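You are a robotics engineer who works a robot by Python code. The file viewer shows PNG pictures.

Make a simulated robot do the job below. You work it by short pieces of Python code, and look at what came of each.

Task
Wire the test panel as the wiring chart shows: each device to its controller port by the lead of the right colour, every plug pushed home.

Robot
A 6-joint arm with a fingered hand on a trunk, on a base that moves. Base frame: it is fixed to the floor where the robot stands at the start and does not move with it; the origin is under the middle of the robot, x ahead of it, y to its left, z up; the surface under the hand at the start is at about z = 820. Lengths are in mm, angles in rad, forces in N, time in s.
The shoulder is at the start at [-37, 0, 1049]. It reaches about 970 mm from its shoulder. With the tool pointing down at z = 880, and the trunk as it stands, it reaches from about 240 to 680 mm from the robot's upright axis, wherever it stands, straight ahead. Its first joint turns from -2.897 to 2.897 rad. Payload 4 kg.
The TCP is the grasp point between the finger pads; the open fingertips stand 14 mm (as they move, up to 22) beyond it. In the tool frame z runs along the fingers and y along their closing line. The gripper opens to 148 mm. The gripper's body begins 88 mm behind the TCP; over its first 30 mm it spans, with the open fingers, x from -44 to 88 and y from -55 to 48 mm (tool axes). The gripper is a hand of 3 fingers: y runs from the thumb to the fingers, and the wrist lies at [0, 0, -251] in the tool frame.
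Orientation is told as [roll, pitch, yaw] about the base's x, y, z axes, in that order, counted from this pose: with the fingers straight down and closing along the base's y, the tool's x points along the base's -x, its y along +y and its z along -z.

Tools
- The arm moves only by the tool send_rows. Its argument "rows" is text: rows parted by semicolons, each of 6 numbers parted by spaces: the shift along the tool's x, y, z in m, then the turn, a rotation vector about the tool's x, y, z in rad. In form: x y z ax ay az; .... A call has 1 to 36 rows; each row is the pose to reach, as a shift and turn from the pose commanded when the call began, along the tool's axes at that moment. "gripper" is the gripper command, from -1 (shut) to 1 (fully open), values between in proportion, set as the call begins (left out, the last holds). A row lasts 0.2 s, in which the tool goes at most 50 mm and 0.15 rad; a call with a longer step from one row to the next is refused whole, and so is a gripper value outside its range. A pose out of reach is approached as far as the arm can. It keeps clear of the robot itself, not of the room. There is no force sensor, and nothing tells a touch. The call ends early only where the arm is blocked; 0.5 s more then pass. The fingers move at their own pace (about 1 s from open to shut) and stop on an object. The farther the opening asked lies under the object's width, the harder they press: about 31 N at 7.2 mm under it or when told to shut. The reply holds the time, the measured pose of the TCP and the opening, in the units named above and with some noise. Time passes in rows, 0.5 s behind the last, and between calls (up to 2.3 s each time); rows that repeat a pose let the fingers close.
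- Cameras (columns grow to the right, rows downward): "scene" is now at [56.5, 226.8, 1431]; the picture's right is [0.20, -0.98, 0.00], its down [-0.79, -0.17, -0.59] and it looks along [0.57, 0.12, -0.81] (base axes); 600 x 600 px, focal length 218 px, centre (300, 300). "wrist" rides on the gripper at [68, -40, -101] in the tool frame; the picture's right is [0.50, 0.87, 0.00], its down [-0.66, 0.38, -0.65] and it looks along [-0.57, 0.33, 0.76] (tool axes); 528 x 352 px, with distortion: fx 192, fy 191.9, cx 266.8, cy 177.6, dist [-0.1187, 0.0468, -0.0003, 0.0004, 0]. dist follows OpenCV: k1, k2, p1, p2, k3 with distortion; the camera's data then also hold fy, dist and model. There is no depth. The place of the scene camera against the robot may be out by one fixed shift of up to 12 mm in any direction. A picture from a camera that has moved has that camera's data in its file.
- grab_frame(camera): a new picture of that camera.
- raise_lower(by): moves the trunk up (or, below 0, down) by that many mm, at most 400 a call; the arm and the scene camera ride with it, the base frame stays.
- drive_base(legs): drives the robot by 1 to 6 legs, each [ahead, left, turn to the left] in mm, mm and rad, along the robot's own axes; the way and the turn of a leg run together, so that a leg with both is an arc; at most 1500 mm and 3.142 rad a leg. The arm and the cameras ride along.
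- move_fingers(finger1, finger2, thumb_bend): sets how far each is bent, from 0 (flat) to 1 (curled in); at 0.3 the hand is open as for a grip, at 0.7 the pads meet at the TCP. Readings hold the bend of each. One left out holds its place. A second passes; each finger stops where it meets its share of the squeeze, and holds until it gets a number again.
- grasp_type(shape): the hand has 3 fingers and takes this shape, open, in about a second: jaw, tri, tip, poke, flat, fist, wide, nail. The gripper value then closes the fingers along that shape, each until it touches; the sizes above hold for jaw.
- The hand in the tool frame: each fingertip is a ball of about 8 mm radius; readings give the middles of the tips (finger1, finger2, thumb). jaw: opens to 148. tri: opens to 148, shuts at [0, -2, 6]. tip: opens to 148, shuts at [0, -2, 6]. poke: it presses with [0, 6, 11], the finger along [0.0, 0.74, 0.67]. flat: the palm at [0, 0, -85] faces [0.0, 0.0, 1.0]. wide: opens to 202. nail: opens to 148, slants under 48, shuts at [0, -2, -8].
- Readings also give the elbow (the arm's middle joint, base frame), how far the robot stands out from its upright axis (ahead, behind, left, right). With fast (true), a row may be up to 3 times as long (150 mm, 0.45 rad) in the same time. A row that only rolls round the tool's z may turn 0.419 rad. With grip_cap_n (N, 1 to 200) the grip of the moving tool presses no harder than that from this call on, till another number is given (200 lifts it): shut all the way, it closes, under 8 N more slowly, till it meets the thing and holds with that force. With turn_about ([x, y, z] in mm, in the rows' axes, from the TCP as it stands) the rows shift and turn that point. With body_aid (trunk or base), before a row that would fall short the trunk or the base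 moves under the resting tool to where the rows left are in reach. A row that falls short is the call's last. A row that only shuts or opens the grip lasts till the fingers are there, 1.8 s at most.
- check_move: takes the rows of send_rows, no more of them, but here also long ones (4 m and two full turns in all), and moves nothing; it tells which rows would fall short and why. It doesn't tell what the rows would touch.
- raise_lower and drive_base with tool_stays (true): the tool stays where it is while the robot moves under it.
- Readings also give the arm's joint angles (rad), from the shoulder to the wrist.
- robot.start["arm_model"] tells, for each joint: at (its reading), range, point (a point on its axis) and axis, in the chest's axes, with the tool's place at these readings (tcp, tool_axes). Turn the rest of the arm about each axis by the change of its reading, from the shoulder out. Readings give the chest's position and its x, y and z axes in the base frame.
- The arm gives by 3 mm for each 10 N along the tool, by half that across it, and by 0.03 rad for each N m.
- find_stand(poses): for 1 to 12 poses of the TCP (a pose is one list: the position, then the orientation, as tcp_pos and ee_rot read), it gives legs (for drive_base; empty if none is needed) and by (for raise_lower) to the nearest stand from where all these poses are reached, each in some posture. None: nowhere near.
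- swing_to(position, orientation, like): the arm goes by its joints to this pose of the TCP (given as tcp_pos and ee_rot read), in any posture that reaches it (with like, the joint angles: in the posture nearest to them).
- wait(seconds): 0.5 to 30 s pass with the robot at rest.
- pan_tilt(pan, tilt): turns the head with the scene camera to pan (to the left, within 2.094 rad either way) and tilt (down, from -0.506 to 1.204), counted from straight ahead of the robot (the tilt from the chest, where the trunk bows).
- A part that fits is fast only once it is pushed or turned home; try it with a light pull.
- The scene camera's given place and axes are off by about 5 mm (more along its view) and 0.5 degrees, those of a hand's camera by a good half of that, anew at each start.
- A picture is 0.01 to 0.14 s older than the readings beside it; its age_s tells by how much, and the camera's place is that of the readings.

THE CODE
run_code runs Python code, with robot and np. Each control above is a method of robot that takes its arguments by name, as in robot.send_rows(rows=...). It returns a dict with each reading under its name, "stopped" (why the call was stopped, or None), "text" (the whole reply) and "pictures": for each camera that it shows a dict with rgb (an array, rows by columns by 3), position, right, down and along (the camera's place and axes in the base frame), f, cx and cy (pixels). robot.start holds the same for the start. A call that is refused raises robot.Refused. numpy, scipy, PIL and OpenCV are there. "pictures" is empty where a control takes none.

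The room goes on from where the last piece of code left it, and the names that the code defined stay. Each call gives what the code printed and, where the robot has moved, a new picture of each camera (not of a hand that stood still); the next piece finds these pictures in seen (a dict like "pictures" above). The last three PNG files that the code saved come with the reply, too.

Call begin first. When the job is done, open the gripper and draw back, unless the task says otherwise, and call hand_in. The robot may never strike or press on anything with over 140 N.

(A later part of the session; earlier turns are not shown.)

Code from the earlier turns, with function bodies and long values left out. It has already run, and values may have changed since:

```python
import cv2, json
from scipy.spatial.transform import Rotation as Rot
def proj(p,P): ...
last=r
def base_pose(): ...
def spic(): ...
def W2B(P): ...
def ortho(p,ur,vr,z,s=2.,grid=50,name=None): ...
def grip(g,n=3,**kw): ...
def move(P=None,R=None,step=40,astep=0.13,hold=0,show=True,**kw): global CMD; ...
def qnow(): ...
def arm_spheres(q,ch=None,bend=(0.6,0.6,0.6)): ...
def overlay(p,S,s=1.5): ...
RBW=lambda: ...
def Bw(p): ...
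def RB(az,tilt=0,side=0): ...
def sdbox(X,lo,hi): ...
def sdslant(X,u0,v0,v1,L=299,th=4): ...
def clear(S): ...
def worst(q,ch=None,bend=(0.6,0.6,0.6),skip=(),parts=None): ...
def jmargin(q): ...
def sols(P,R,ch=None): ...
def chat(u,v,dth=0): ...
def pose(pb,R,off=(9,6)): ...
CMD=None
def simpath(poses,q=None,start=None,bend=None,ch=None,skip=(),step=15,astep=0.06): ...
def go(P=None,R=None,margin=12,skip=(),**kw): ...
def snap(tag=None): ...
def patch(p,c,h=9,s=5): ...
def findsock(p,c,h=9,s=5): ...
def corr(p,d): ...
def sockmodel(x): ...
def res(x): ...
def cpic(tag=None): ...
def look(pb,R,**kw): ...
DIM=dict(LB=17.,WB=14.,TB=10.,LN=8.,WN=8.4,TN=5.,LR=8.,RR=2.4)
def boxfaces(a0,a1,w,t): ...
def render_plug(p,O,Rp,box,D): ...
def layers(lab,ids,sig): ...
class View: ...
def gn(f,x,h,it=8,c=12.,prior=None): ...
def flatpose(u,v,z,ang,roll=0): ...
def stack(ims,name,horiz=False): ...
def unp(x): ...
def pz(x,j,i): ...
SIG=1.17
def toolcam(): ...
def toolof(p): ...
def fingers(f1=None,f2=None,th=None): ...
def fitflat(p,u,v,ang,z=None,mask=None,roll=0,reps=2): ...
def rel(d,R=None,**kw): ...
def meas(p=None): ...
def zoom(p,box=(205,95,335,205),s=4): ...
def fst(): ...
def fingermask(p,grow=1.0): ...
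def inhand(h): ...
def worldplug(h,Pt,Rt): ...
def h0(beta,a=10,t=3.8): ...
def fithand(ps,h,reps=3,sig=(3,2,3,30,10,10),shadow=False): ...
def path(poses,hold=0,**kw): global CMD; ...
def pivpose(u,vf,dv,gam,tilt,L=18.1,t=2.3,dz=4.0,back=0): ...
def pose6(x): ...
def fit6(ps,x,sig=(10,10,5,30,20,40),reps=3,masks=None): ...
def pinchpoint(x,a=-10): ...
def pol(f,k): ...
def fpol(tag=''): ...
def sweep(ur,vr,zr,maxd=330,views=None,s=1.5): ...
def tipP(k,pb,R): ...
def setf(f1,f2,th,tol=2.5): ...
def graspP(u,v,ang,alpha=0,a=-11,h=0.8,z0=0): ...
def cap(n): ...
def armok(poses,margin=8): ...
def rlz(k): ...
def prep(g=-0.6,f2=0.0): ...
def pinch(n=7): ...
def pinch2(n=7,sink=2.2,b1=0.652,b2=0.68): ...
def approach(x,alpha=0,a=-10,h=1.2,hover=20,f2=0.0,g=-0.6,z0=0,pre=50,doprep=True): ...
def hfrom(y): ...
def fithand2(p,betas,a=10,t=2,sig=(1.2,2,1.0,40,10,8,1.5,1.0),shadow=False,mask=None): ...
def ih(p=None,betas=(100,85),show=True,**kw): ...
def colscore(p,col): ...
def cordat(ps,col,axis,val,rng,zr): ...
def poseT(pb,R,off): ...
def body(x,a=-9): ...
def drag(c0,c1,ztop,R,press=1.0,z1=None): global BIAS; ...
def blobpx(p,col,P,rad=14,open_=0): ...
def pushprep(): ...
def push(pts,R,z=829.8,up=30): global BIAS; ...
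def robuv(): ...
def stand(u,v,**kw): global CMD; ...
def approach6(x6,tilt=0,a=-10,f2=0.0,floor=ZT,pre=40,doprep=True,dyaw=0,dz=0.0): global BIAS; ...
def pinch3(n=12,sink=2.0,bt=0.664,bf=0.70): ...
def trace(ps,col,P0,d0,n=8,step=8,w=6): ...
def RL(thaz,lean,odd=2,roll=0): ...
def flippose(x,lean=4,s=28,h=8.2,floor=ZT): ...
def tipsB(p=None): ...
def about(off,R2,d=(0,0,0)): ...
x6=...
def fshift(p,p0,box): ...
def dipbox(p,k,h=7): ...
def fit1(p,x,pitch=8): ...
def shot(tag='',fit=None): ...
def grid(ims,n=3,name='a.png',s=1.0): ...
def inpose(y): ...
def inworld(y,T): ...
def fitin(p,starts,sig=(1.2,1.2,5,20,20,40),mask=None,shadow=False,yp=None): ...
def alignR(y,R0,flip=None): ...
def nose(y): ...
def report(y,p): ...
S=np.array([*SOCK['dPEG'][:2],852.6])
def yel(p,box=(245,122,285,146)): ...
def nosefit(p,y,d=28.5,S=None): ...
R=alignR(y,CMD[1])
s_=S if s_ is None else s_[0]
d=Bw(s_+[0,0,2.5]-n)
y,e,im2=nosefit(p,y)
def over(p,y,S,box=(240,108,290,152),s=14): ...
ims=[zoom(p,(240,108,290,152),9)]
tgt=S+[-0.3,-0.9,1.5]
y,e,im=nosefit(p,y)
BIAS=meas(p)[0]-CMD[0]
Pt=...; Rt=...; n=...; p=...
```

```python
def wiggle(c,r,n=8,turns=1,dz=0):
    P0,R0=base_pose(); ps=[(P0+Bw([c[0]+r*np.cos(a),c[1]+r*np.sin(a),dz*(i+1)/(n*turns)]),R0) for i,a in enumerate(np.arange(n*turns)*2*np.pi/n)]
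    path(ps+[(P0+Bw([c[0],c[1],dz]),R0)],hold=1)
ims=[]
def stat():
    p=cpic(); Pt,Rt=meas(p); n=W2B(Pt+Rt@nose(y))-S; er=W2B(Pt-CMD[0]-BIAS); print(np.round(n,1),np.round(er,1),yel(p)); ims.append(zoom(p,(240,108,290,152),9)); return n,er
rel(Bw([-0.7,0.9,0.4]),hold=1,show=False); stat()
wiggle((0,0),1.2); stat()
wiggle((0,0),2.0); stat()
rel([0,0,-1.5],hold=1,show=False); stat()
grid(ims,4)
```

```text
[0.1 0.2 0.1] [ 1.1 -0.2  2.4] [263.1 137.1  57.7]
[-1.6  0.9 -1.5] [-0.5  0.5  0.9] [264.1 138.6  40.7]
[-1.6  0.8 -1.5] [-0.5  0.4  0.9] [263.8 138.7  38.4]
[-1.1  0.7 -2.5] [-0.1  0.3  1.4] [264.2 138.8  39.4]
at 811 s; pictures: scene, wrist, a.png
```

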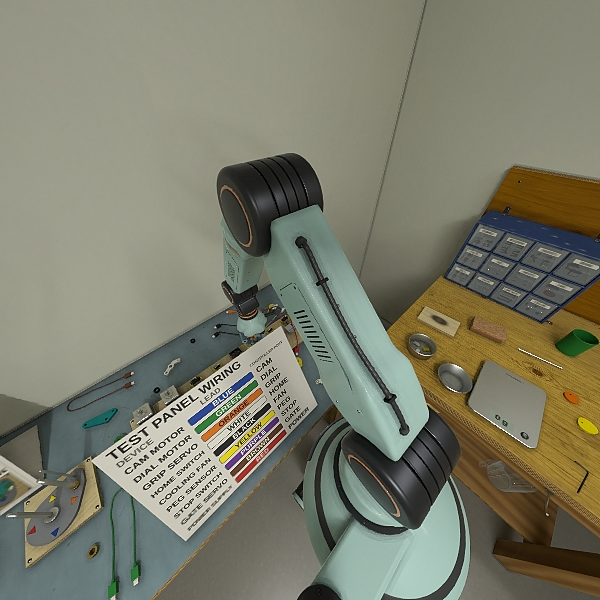

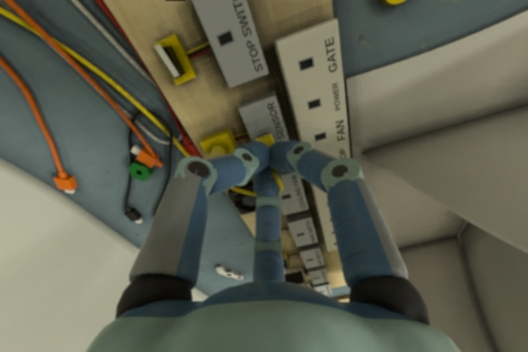

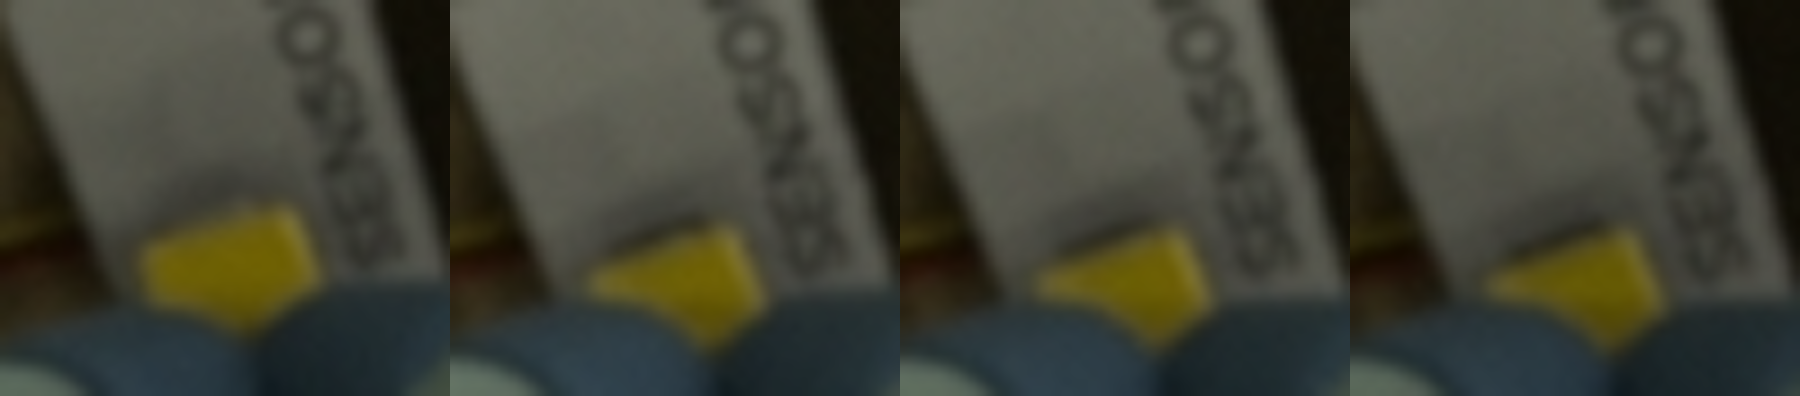

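```python
ims=[]
for i in range(3):
    rel([0,0,2.5],hold=1,show=False); stat()
rel(Bw([0,10,1]),step=3,hold=2,show=False); stat(); p=cpic()
y2,e,im,al=fitin(p,[[0,0,d,-5,b,42] for d in (24,28) for b in (-5,5)],yp=[0,0,27,0,0,45]); print(al,report(y2,p)); stack([cv2.resize(im,None,fx=2,fy=2)],'b.png')
grid(ims,4); print(last['fingertips'])
```

```text
[-0.2 -0.  -0.6] [ 0.8 -0.4  0.8] [264.  138.4  41.9]
[-0.5  1.2  2.8] [0.5 0.8 1.6] [264.9 137.8  54. ]
[-1.1  0.4  3.9] [-0.  -0.   0.3] [264.6 137.5  57.2]
[-0.4 10.3  4.9] [ 0.6 -0.   0.2] [264.4 137.1  58.7]
[(np.float64(6.1), [0.9, -0.7, 35.8, -6.0, 1.2, 46.6]), (np.float64(6.1), [0.6, -1.3, 35.6, -5.3, 2.3, 46.2]), (np.float64(6.1), [0.3, -0.1, 31.4, 5.1, -13.3, 54.7]), (np.float64(8.7), [0.1, 0.8, 13.5, 19.3, -15.0, 48.7])] (array([619.2, -62.5, 850.6]), 'lean u,v', array([0.7, 3.3]), 'yaw', np.float64(-5.2))
[[7.9, 4.2, 5.7], [-7.6, 3.5, 6.6], [0.3, -8.0, 6.3]]
at 815 s; pictures: scene, wrist, b.png, a.png
```

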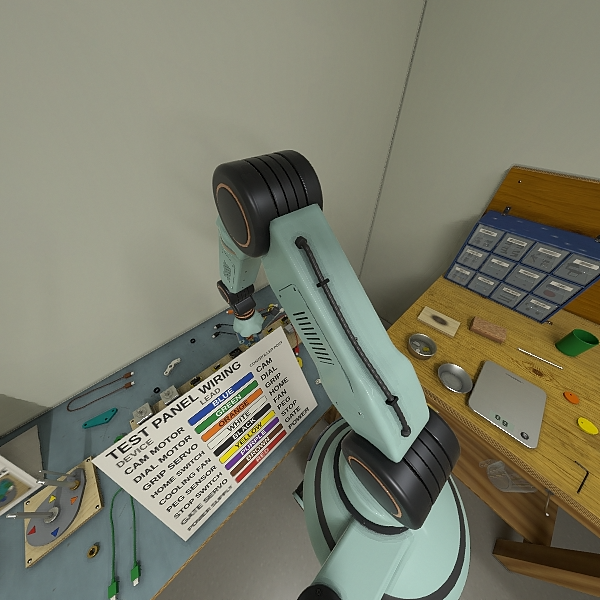

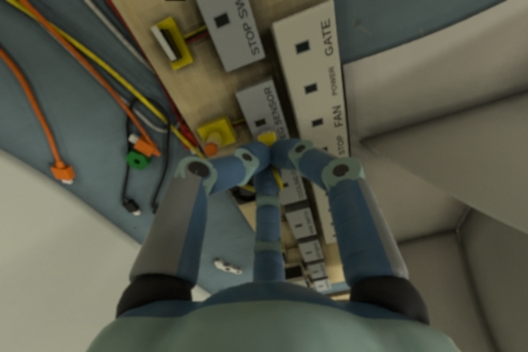

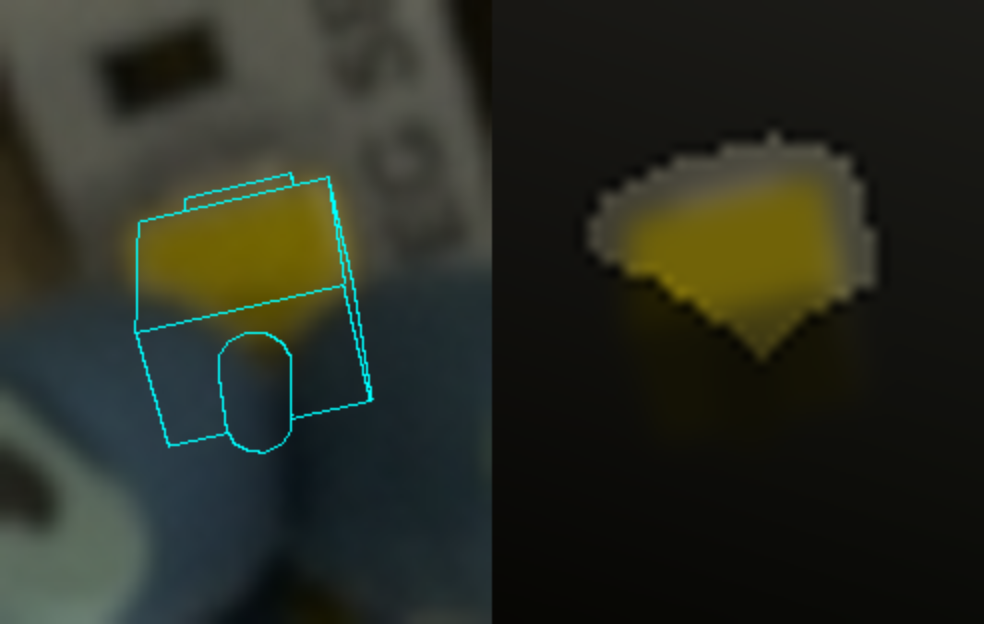

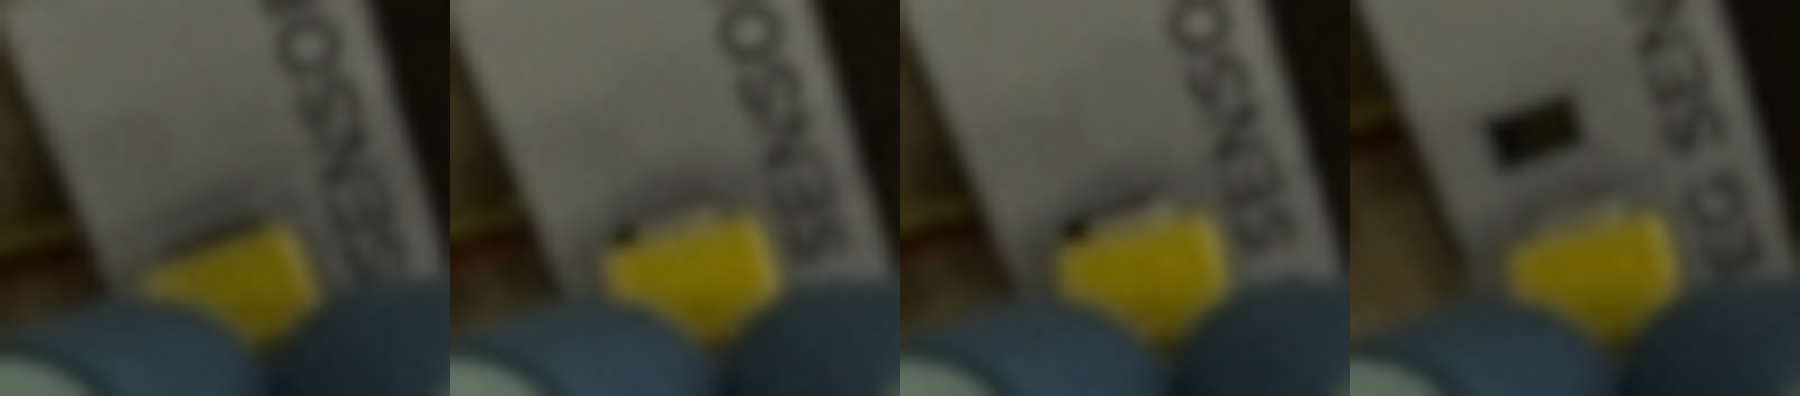

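```python
p=cpic(); y,e,im=nosefit(p,y); print(np.round(y,1),round(e,1),report(y,p)); s_=findsock(p,S,h=6.5); print(s_); s_=S if s_ is None else s_[0]
n=W2B(toolof(p)[0]+toolof(p)[1]@nose(y))
move(*about(nose(y),alignR(y,CMD[1]),Bw(s_+[0,0,2]-n)),step=3,hold=3,show=False); ims=[]
BIAS=meas()[0]-CMD[0]; n,er=stat()
rel([0,0,-n[2]-1.0],step=1.5,hold=1,show=False); stat()
for k in range(5):
    wiggle((0,0),1.2,n=6,dz=-1.5); n,er=stat()
    if er[2]>2.6: break
grid(ims,4)
```

```text
[ 1.8 -1.6 28.6 -2.4 -0.3 42.6] 6.7 (array([617.9, -66.4, 857.8]), 'lean u,v', array([-1. , -0.2]), 'yaw', np.float64(-1.2))
(array([620.9, -75.8, 852.6]), np.float64(39.92), (np.float64(8.254515936458514), np.float64(4.7454777121625655)))
[0.2 0.  2.5] [0. 0. 0.] [262.7 136.5  65.9]
[ 0.8  0.9 -0.6] [0.6 0.8 0.4] [262.7 137.2  54.4]
[ 0.4  0.3 -1.9] [0.2 0.2 0.6] [263.7 137.3  56.6]
[ 0.7  0.3 -1.9] [0.4 0.3 2.1] [264.  136.8  61.9]
[ 0.3  1.2 -2.3] [0.1 1.2 3.2] [264.3 136.8  62.5]
at 824 s; pictures: scene, wrist, a.png
```

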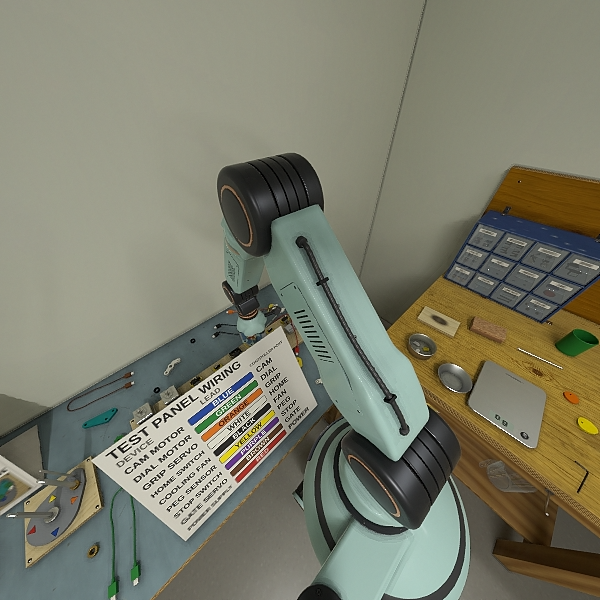

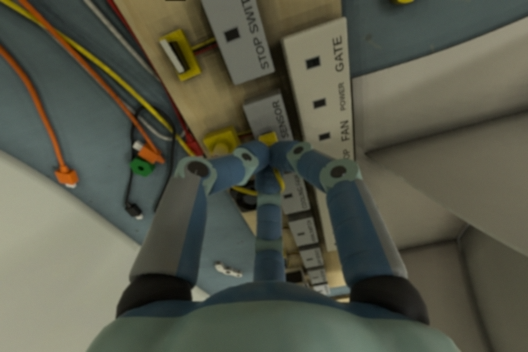

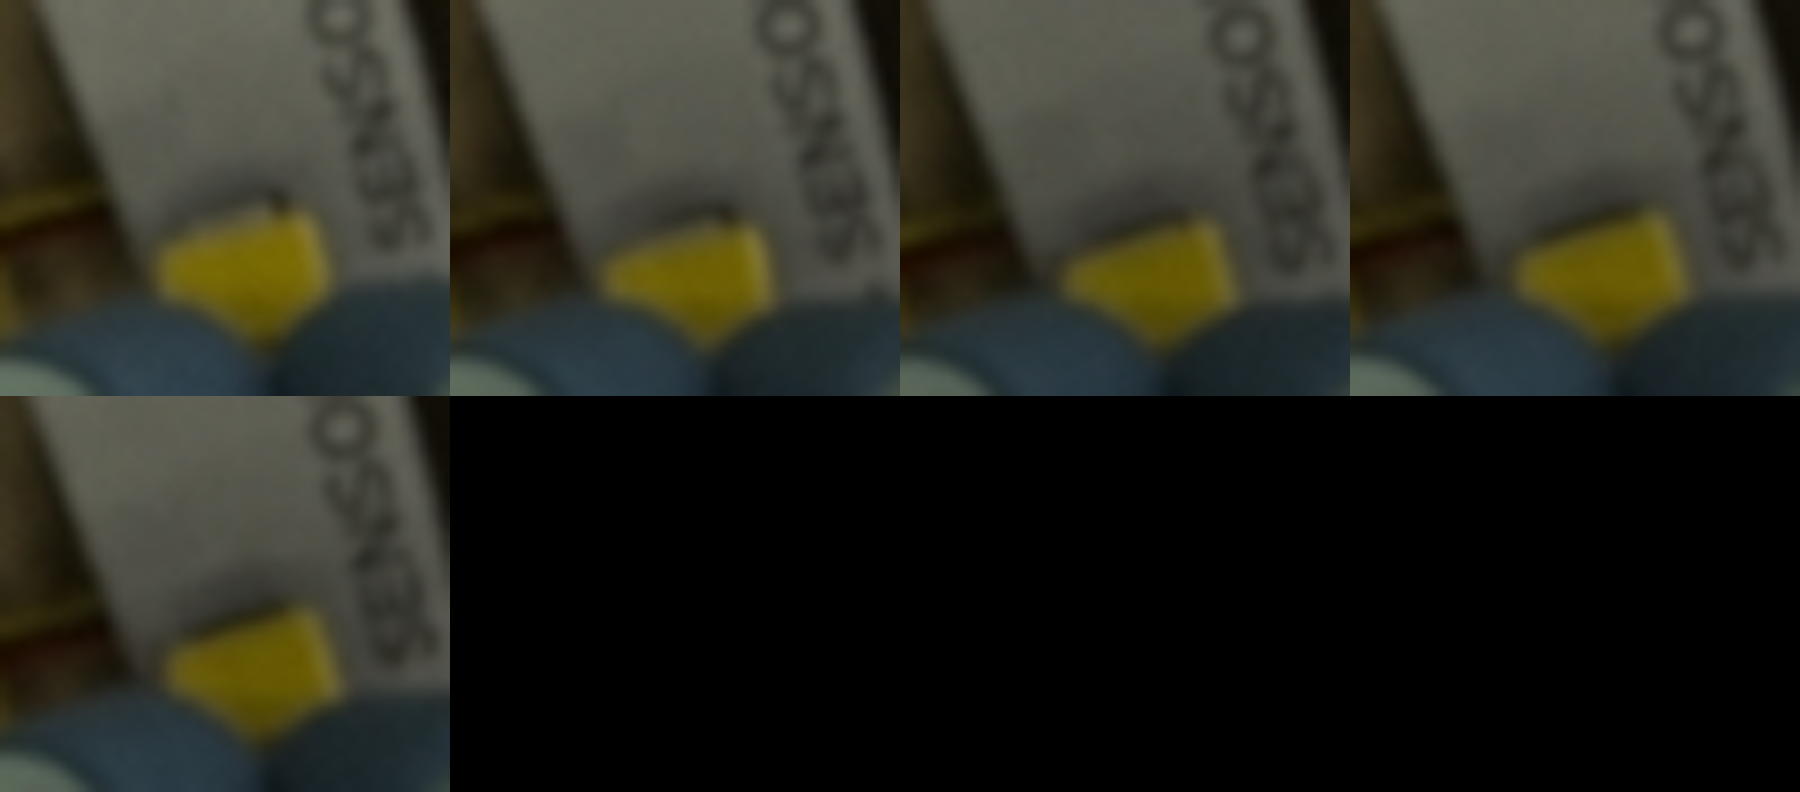

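```python
ims=[]
for k in range(7):
    rel([0,0,-1.5],hold=1,show=False); n,er=stat(); print('   ',last['fingertips'])
    if er[2]>8: break
grid(ims,4)
```

```text
[-0.1  1.4 -2.6] [-0.3  1.4  4.4] [264.3 137.   61. ]
    [[5.7, 4.1, 6.7], [-5.5, 3.4, 5.8], [0.3, -8.0, 6.3]]
[-0.1  0.3 -5.1] [-0.3  0.2  3.4] [264.  137.6  53.8]
    [[6.0, 4.7, 4.1], [-7.6, 2.9, 3.5], [0.3, -8.0, 6.3]]
[ 0.2  0.4 -8. ] [-0.   0.4  2. ] [263.9 136.9  55. ]
    [[5.1, 3.0, 5.3], [-7.7, 2.1, 5.8], [0.1, -9.6, 6.3]]
[ 1.2  0.6 -6.7] [0.8 0.6 4.8] [264.1 136.8  61.5]
    [[6.2, 2.7, 5.6], [-6.7, 2.8, 5.7], [0.2, -7.0, 6.4]]
[ 1.2  0.7 -6.7] [0.8 0.7 6.3] [264.1 136.6  61.9]
    [[6.2, 2.7, 5.6], [-6.7, 2.8, 5.7], [0.2, -7.0, 6.4]]
[-0.1  0.1 -9.1] [-0.3  0.1  5.4] [264.2 138.1  49.5]
    [[4.6, 3.5, 4.1], [-8.1, 2.7, 3.5], [0.2, -7.0, 6.4]]
[ 1.1  0.2 -7.5] [0.7 0.3 8.5] [263.9 137.   57.1]
    [[5.8, 3.2, 5.5], [-6.6, 2.0, 4.9], [0.2, -7.0, 6.4]]
at 829 s; pictures: scene, wrist, a.png
```

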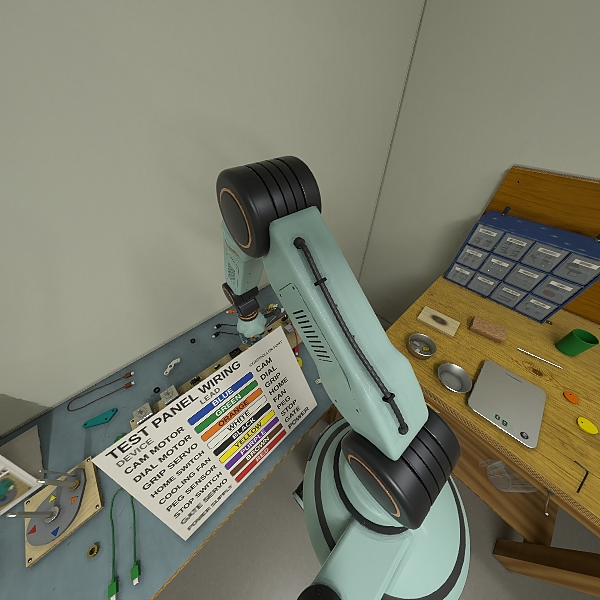

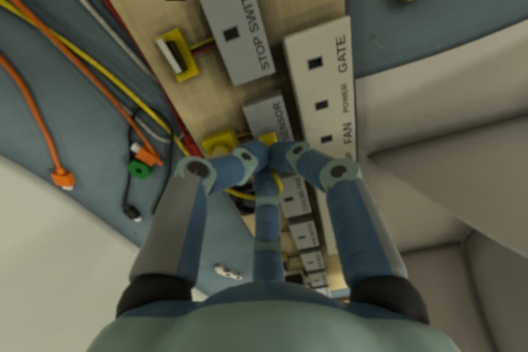

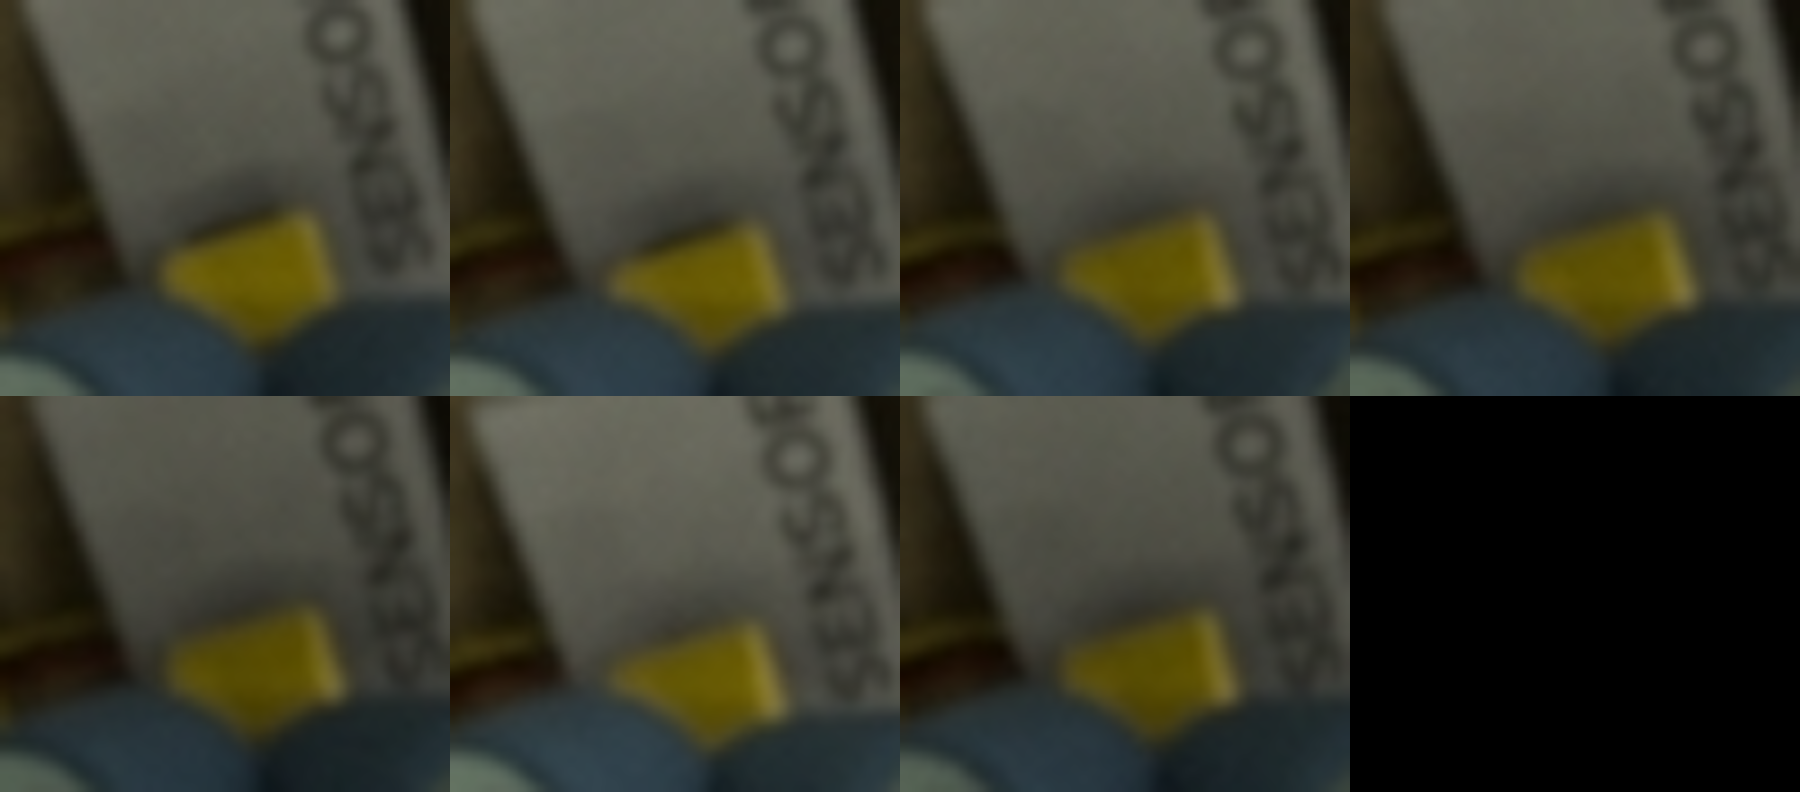

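```python
ims=[]
rel([0,0,8],step=3,hold=1,show=False); stat()
rel([0,0,1.5],hold=1,show=False); stat()
rel([0,0,1.0],hold=2,show=False); stat()
rel([0,0,-8],step=2,hold=1,show=False); stat()
rel([0,0,5.5],step=3,hold=1,show=False); stat()
grip(-0.55,3,grip_cap_n=200); ims.append(zoom(cpic(),(220,100,320,188),4.5))
rel([0,0,20],step=6,show=False); ims.append(zoom(cpic(),(220,100,320,188),4.5))
grip(-0.1,3); rel([0,0,60],step=12,hold=1,show=False); ims.append(zoom(cpic(),(220,70,320,158),4.5))
grid(ims,4)
```

```text
[ 2.2 -0.1 -5.9] [ 1.9 -0.1  2.1] [264.  136.7  59.9]
[ 1.8  0.1 -5.7] [1.6 0.1 0.8] [264.1 136.8  59.1]
[ 1.8 -0.2 -5.4] [ 1.6 -0.2  0.1] [264.1 136.9  60.1]
[ 0.2 -0.1 -7.2] [-0.1 -0.1  6.3] [263.8 137.3  52.9]
[ 1.3 -0.4 -5.6] [ 1.2 -0.4  2.4] [263.9 136.9  60. ]
at 840 s; pictures: scene, wrist, a.png
```

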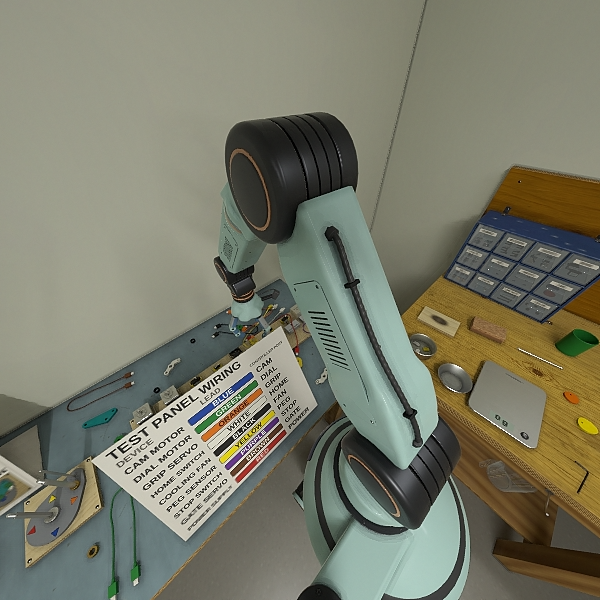

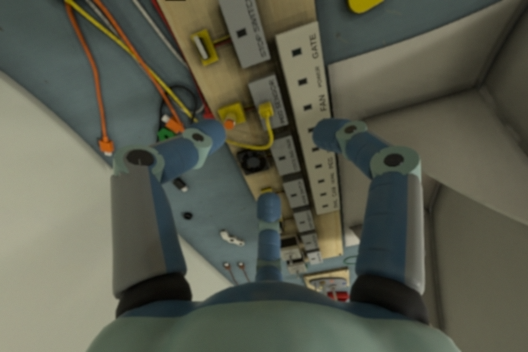

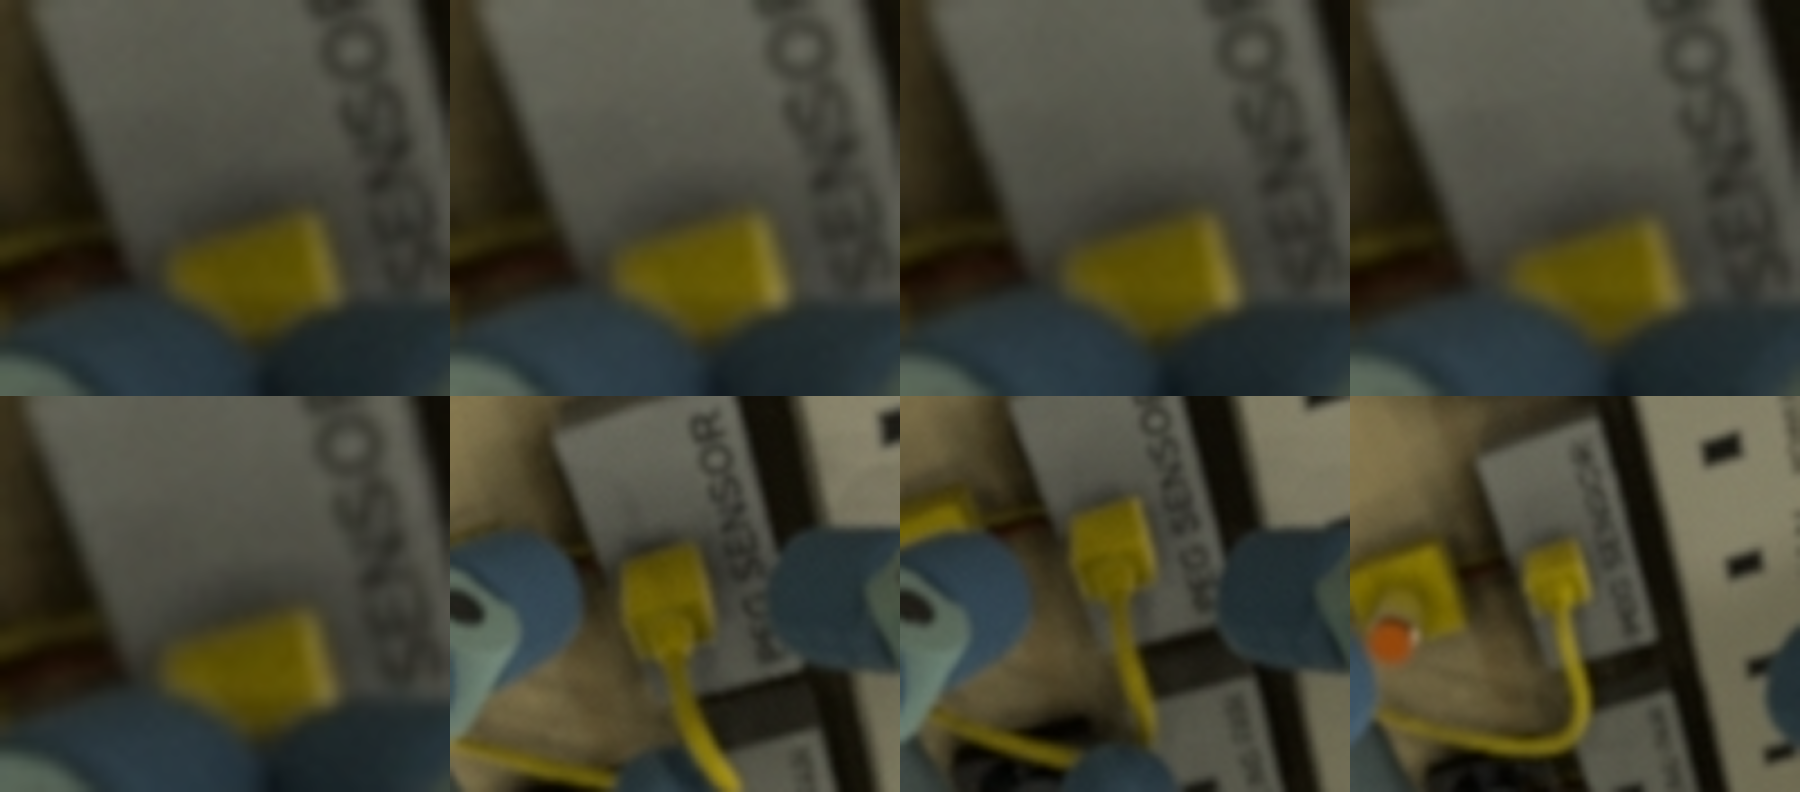

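```python
grip(0.3,3)
ps=[]
for az,t,pb in [(70,32,[612,-100,915]),(20,25,[600,-90,925])]:
    R=RB(az,t); 
    try: go(Bw(pb),R,hold=2,show=False,margin=8); ps.append(cpic())
    except Exception as e: print(az,e)
ims=[]
for p in ps:
    q=proj(p,Bw(S+[0,0,10])).astype(int); ims.append(zoom(p,(q[0]-30,q[1]-30,q[0]+30,q[1]+30),12))
stack(ims,'a.png',True)
def vpose(x): return Bw(x[:3]),RBW()@Rot.from_euler('zxy',x[3:6],degrees=True).as_matrix()@np.array([[0,1,0],[0,0,-1],[-1,0,0.]])
def fitv(ps,x,sig=(1.5,1.5,4,5,5,5)):
    xp=np.array(x,float); x=xp.copy(); ms=[fingermask(p) for p in ps]
    for rep in range(3):
        vs=[View(p,*vpose(x),mask=m,band=4 if rep==0 else 3) for p,m in zip(ps,ms)]
        x,e,H=gn(lambda x:np.concatenate([v.res(*vpose(x),DIM,SIG) for v in vs]),x,[.3,.3,.3,2,1.5,1.5],prior=(xp,25/np.array(sig,float)))
    return x,e,[v.show(*vpose(x),sig=SIG) for v in vs]
x6,e,im=fitv(ps,[*S[:2],S[2]+1.5,0,0,0]); print(x6-np.r_[S,0,0,0],e); stack(im,'b.png',True)
```

```text
70 path check: {'ok': np.False_, 'why': '', 'q': array([ 0.4,  0.6,  0. ,  2. ,  1. ,  0.7, -3.5]), 'clear': (31.1, 'sw2', 'tip'), 'jm': np.float64(-0.54), 'dq': np.float64(0.13)}
20 path check: {'ok': np.False_, 'why': '', 'q': array([ 0.3,  0.5,  0. ,  2.3,  1.9,  0.3, -3.5]), 'clear': (-3.2, 'chart', 'link'), 'jm': np.float64(-0.48), 'dq': np.float64(0.21)}
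Traceback (most recent call last):
  File "code122", line 10, in <module>
    stack(ims,'a.png',True)
    ~~~~~^^^^^^^^^^^^^^^^^^
  File "code29", line 66, in stack
    ax=1 if not horiz else 0; n=max(i.shape[ax] for i in ims)
                                ~~~^^^^^^^^^^^^^^^^^^^^^^^^^^
ValueError: max() iterable argument is empty
at 841 s; pictures: scene, wrist
```

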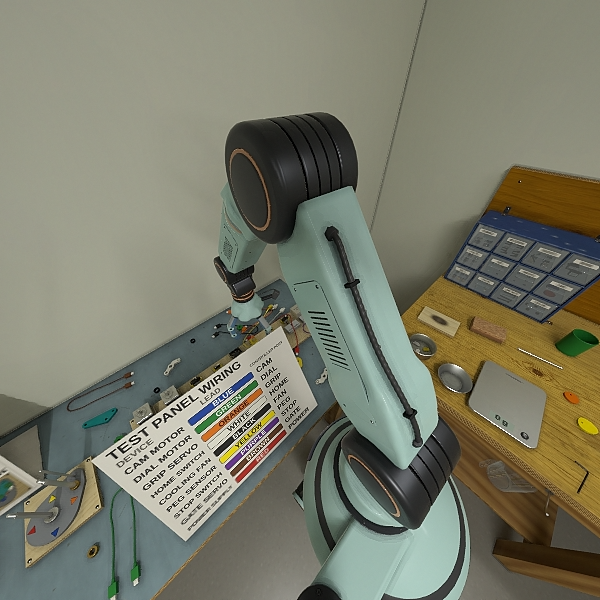

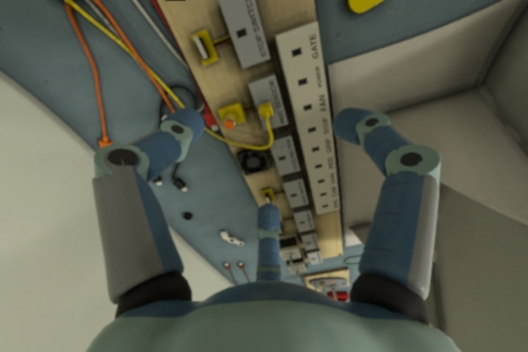

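```python
def vpose(x): return Bw(x[:3]),RBW()@Rot.from_euler('zxy',x[3:6],degrees=True).as_matrix()@np.array([[0,1,0],[0,0,-1],[-1,0,0.]])
def fitv(ps,x,sig=(1.5,1.5,4,5,5,5)):
    xp=np.array(x,float); x=xp.copy(); ms=[fingermask(p) for p in ps]
    for rep in range(3):
        vs=[View(p,*vpose(x),mask=m,band=4 if rep==0 else 3) for p,m in zip(ps,ms)]
        x,e,H=gn(lambda x:np.concatenate([v.res(*vpose(x),DIM,SIG) for v in vs]),x,[.3,.3,.3,2,1.5,1.5],prior=(xp,25/np.array(sig,float)))
    return x,e,[v.show(*vpose(x),sig=SIG) for v in vs]
ps=[cpic()]
pa=look([740,-120,960],RB(0,0),margin=8)
pb_=look([760,-170,960],RB(-90,0),margin=8)
ps.append(look([640,-50,935],RB(-110,25),margin=8))
ps.append(look([660,-76,935],RB(-180,30),margin=8))
ims=[]
for p in ps:
    q=proj(p,Bw(S+[0,0,10])).astype(int); ims.append(zoom(p,(q[0]-25,q[1]-25,q[0]+25,q[1]+25),12))
stack(ims,'a.png',True)
x6,e,im=fitv(ps,[*S[:2],S[2]+1.5,0,0,0]); print(x6-np.r_[S,0,0,0],e); stack(im,'b.png',True)
stack([ortho(pa,(660,900),(-340,60),824,s=2.5,grid=20),ortho(pb_,(660,900),(-340,60),824,s=2.5,grid=20)],'c.png')
```

```text
[-0.   0.5  0.6 -0.6 -3.2 -3.1] 12.073310159925775
at 851 s; pictures: scene, wrist, a.png, b.png, c.png
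```

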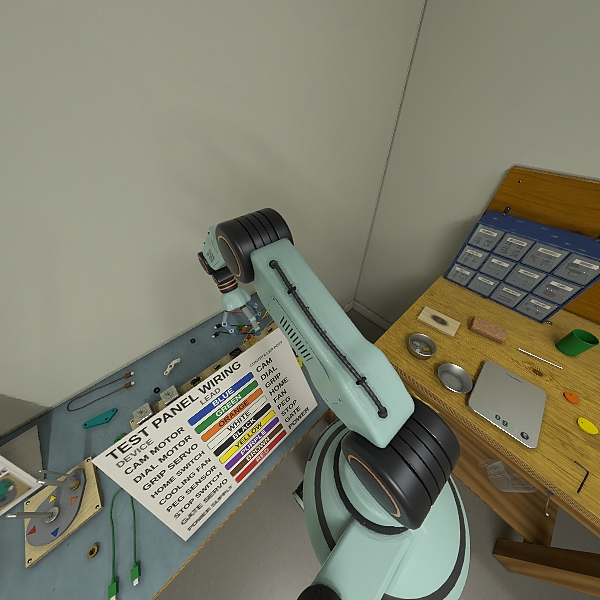

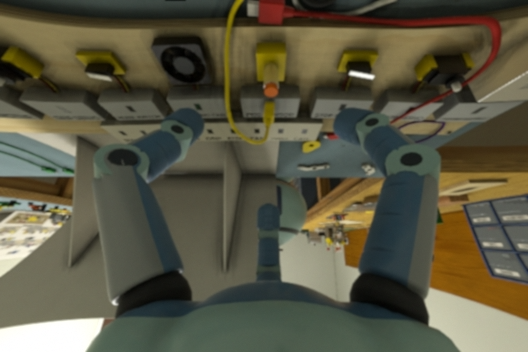

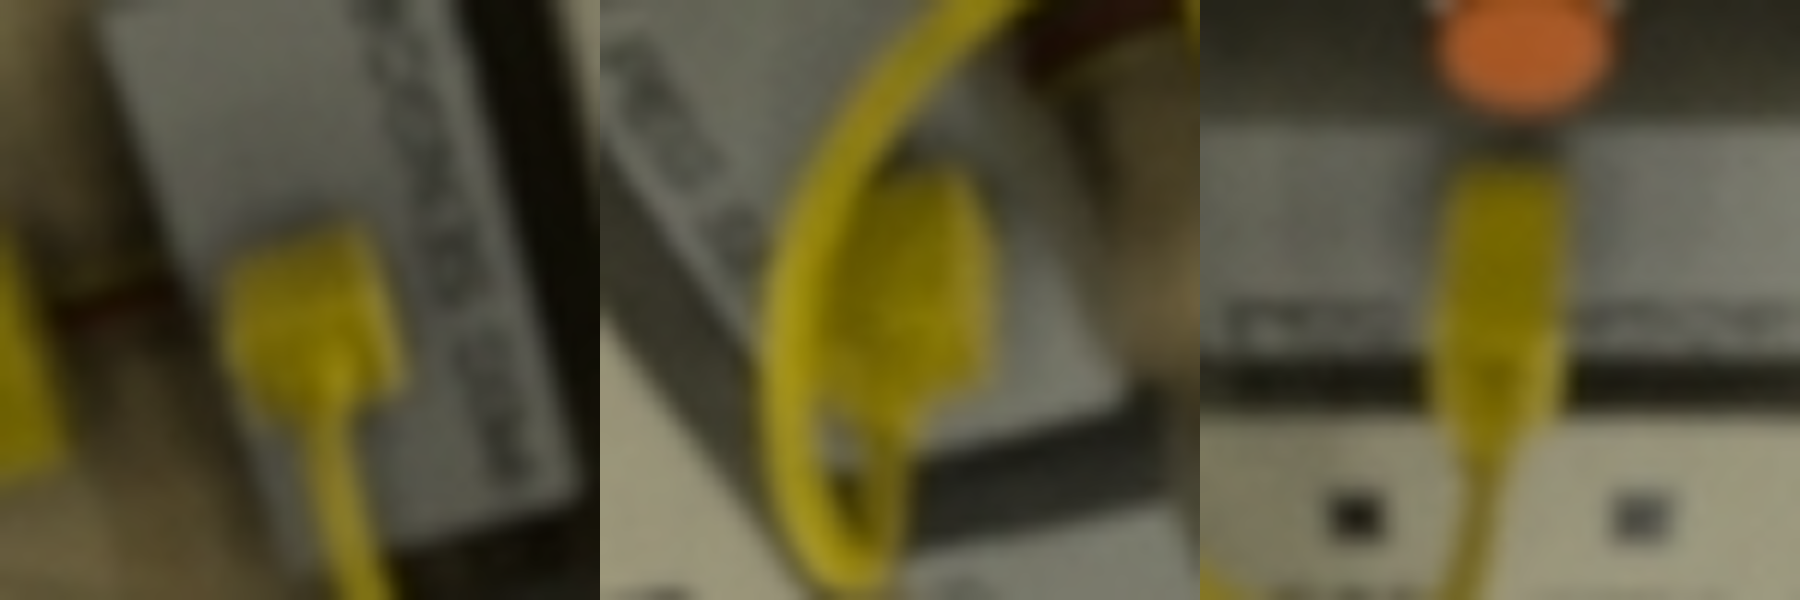

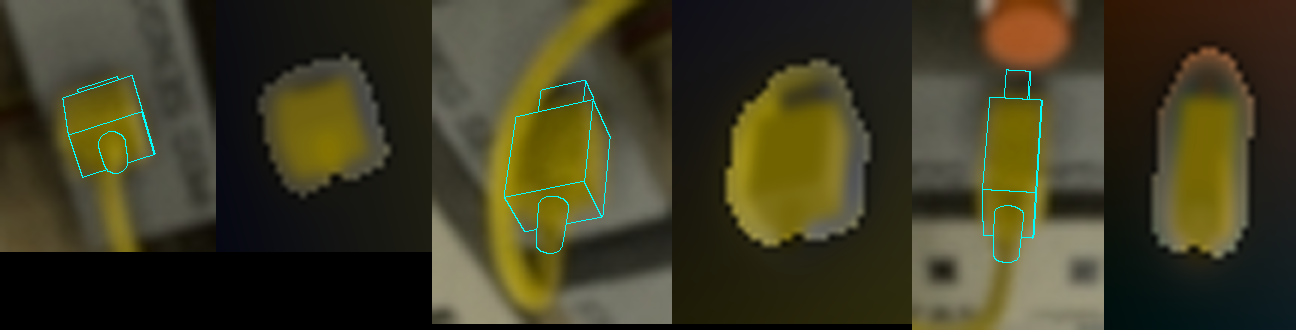

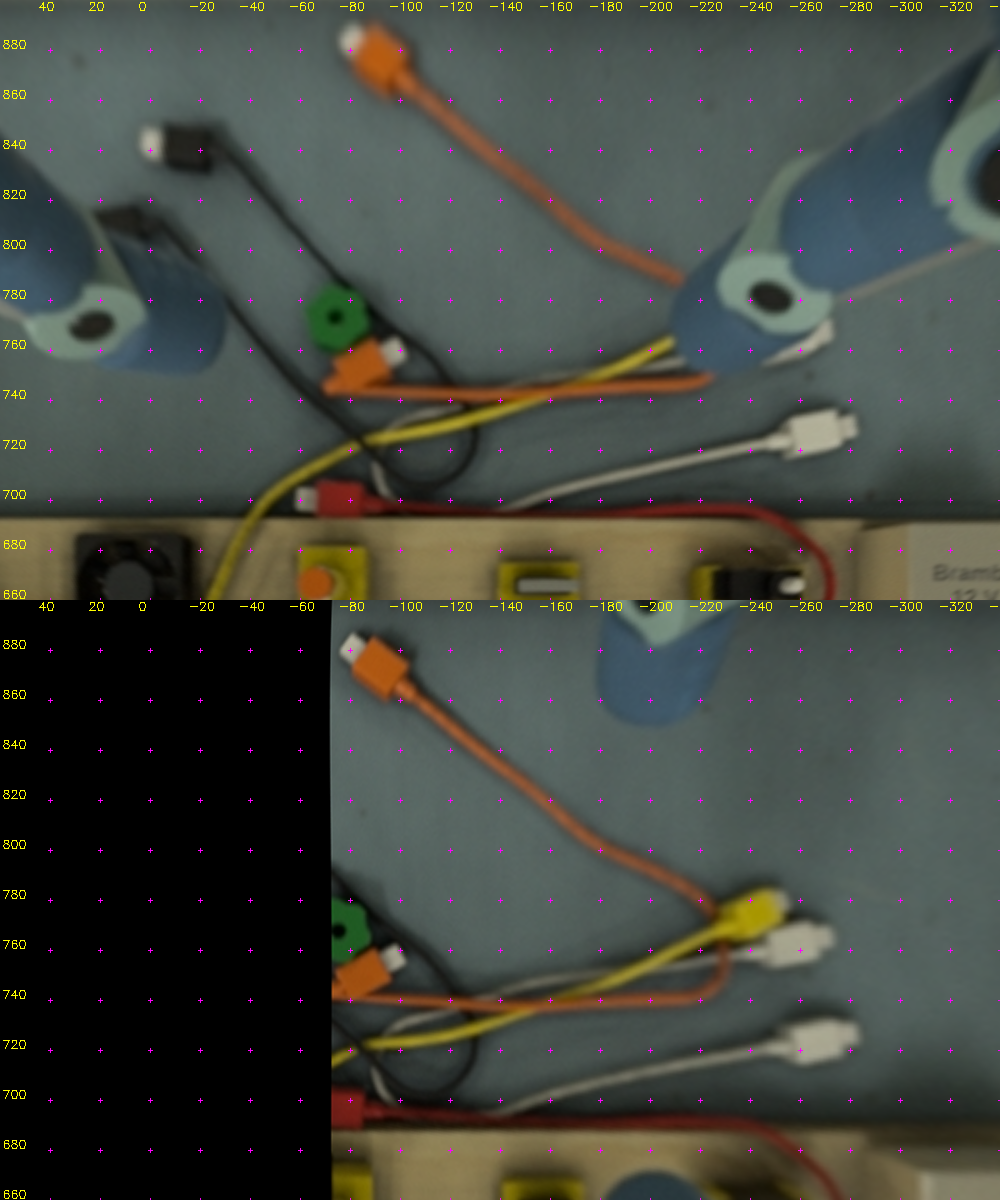

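```python
go(Bw([740,-100,950]),RB(-180,0),show=False)
p1=look([712,-110,895],RB(-180,0),margin=8)
p2=look([745,-150,875],RB(-90,0),margin=8)
p3=look([750,-230,875],RB(-90,0),margin=8)
stack([ortho(p1,(680,800),(-190,-40),824,s=6,grid=20),ortho(p2,(680,800),(-190,-40),824,s=6,grid=20)],'a.png',True)
ortho(p3,(690,820),(-290,-130),824,s=6,grid=20,name='b.png')
go(Bw([750,-150,930]),show=False)
```

```text
at 858 s; pictures: scene, wrist, a.png, b.png
```

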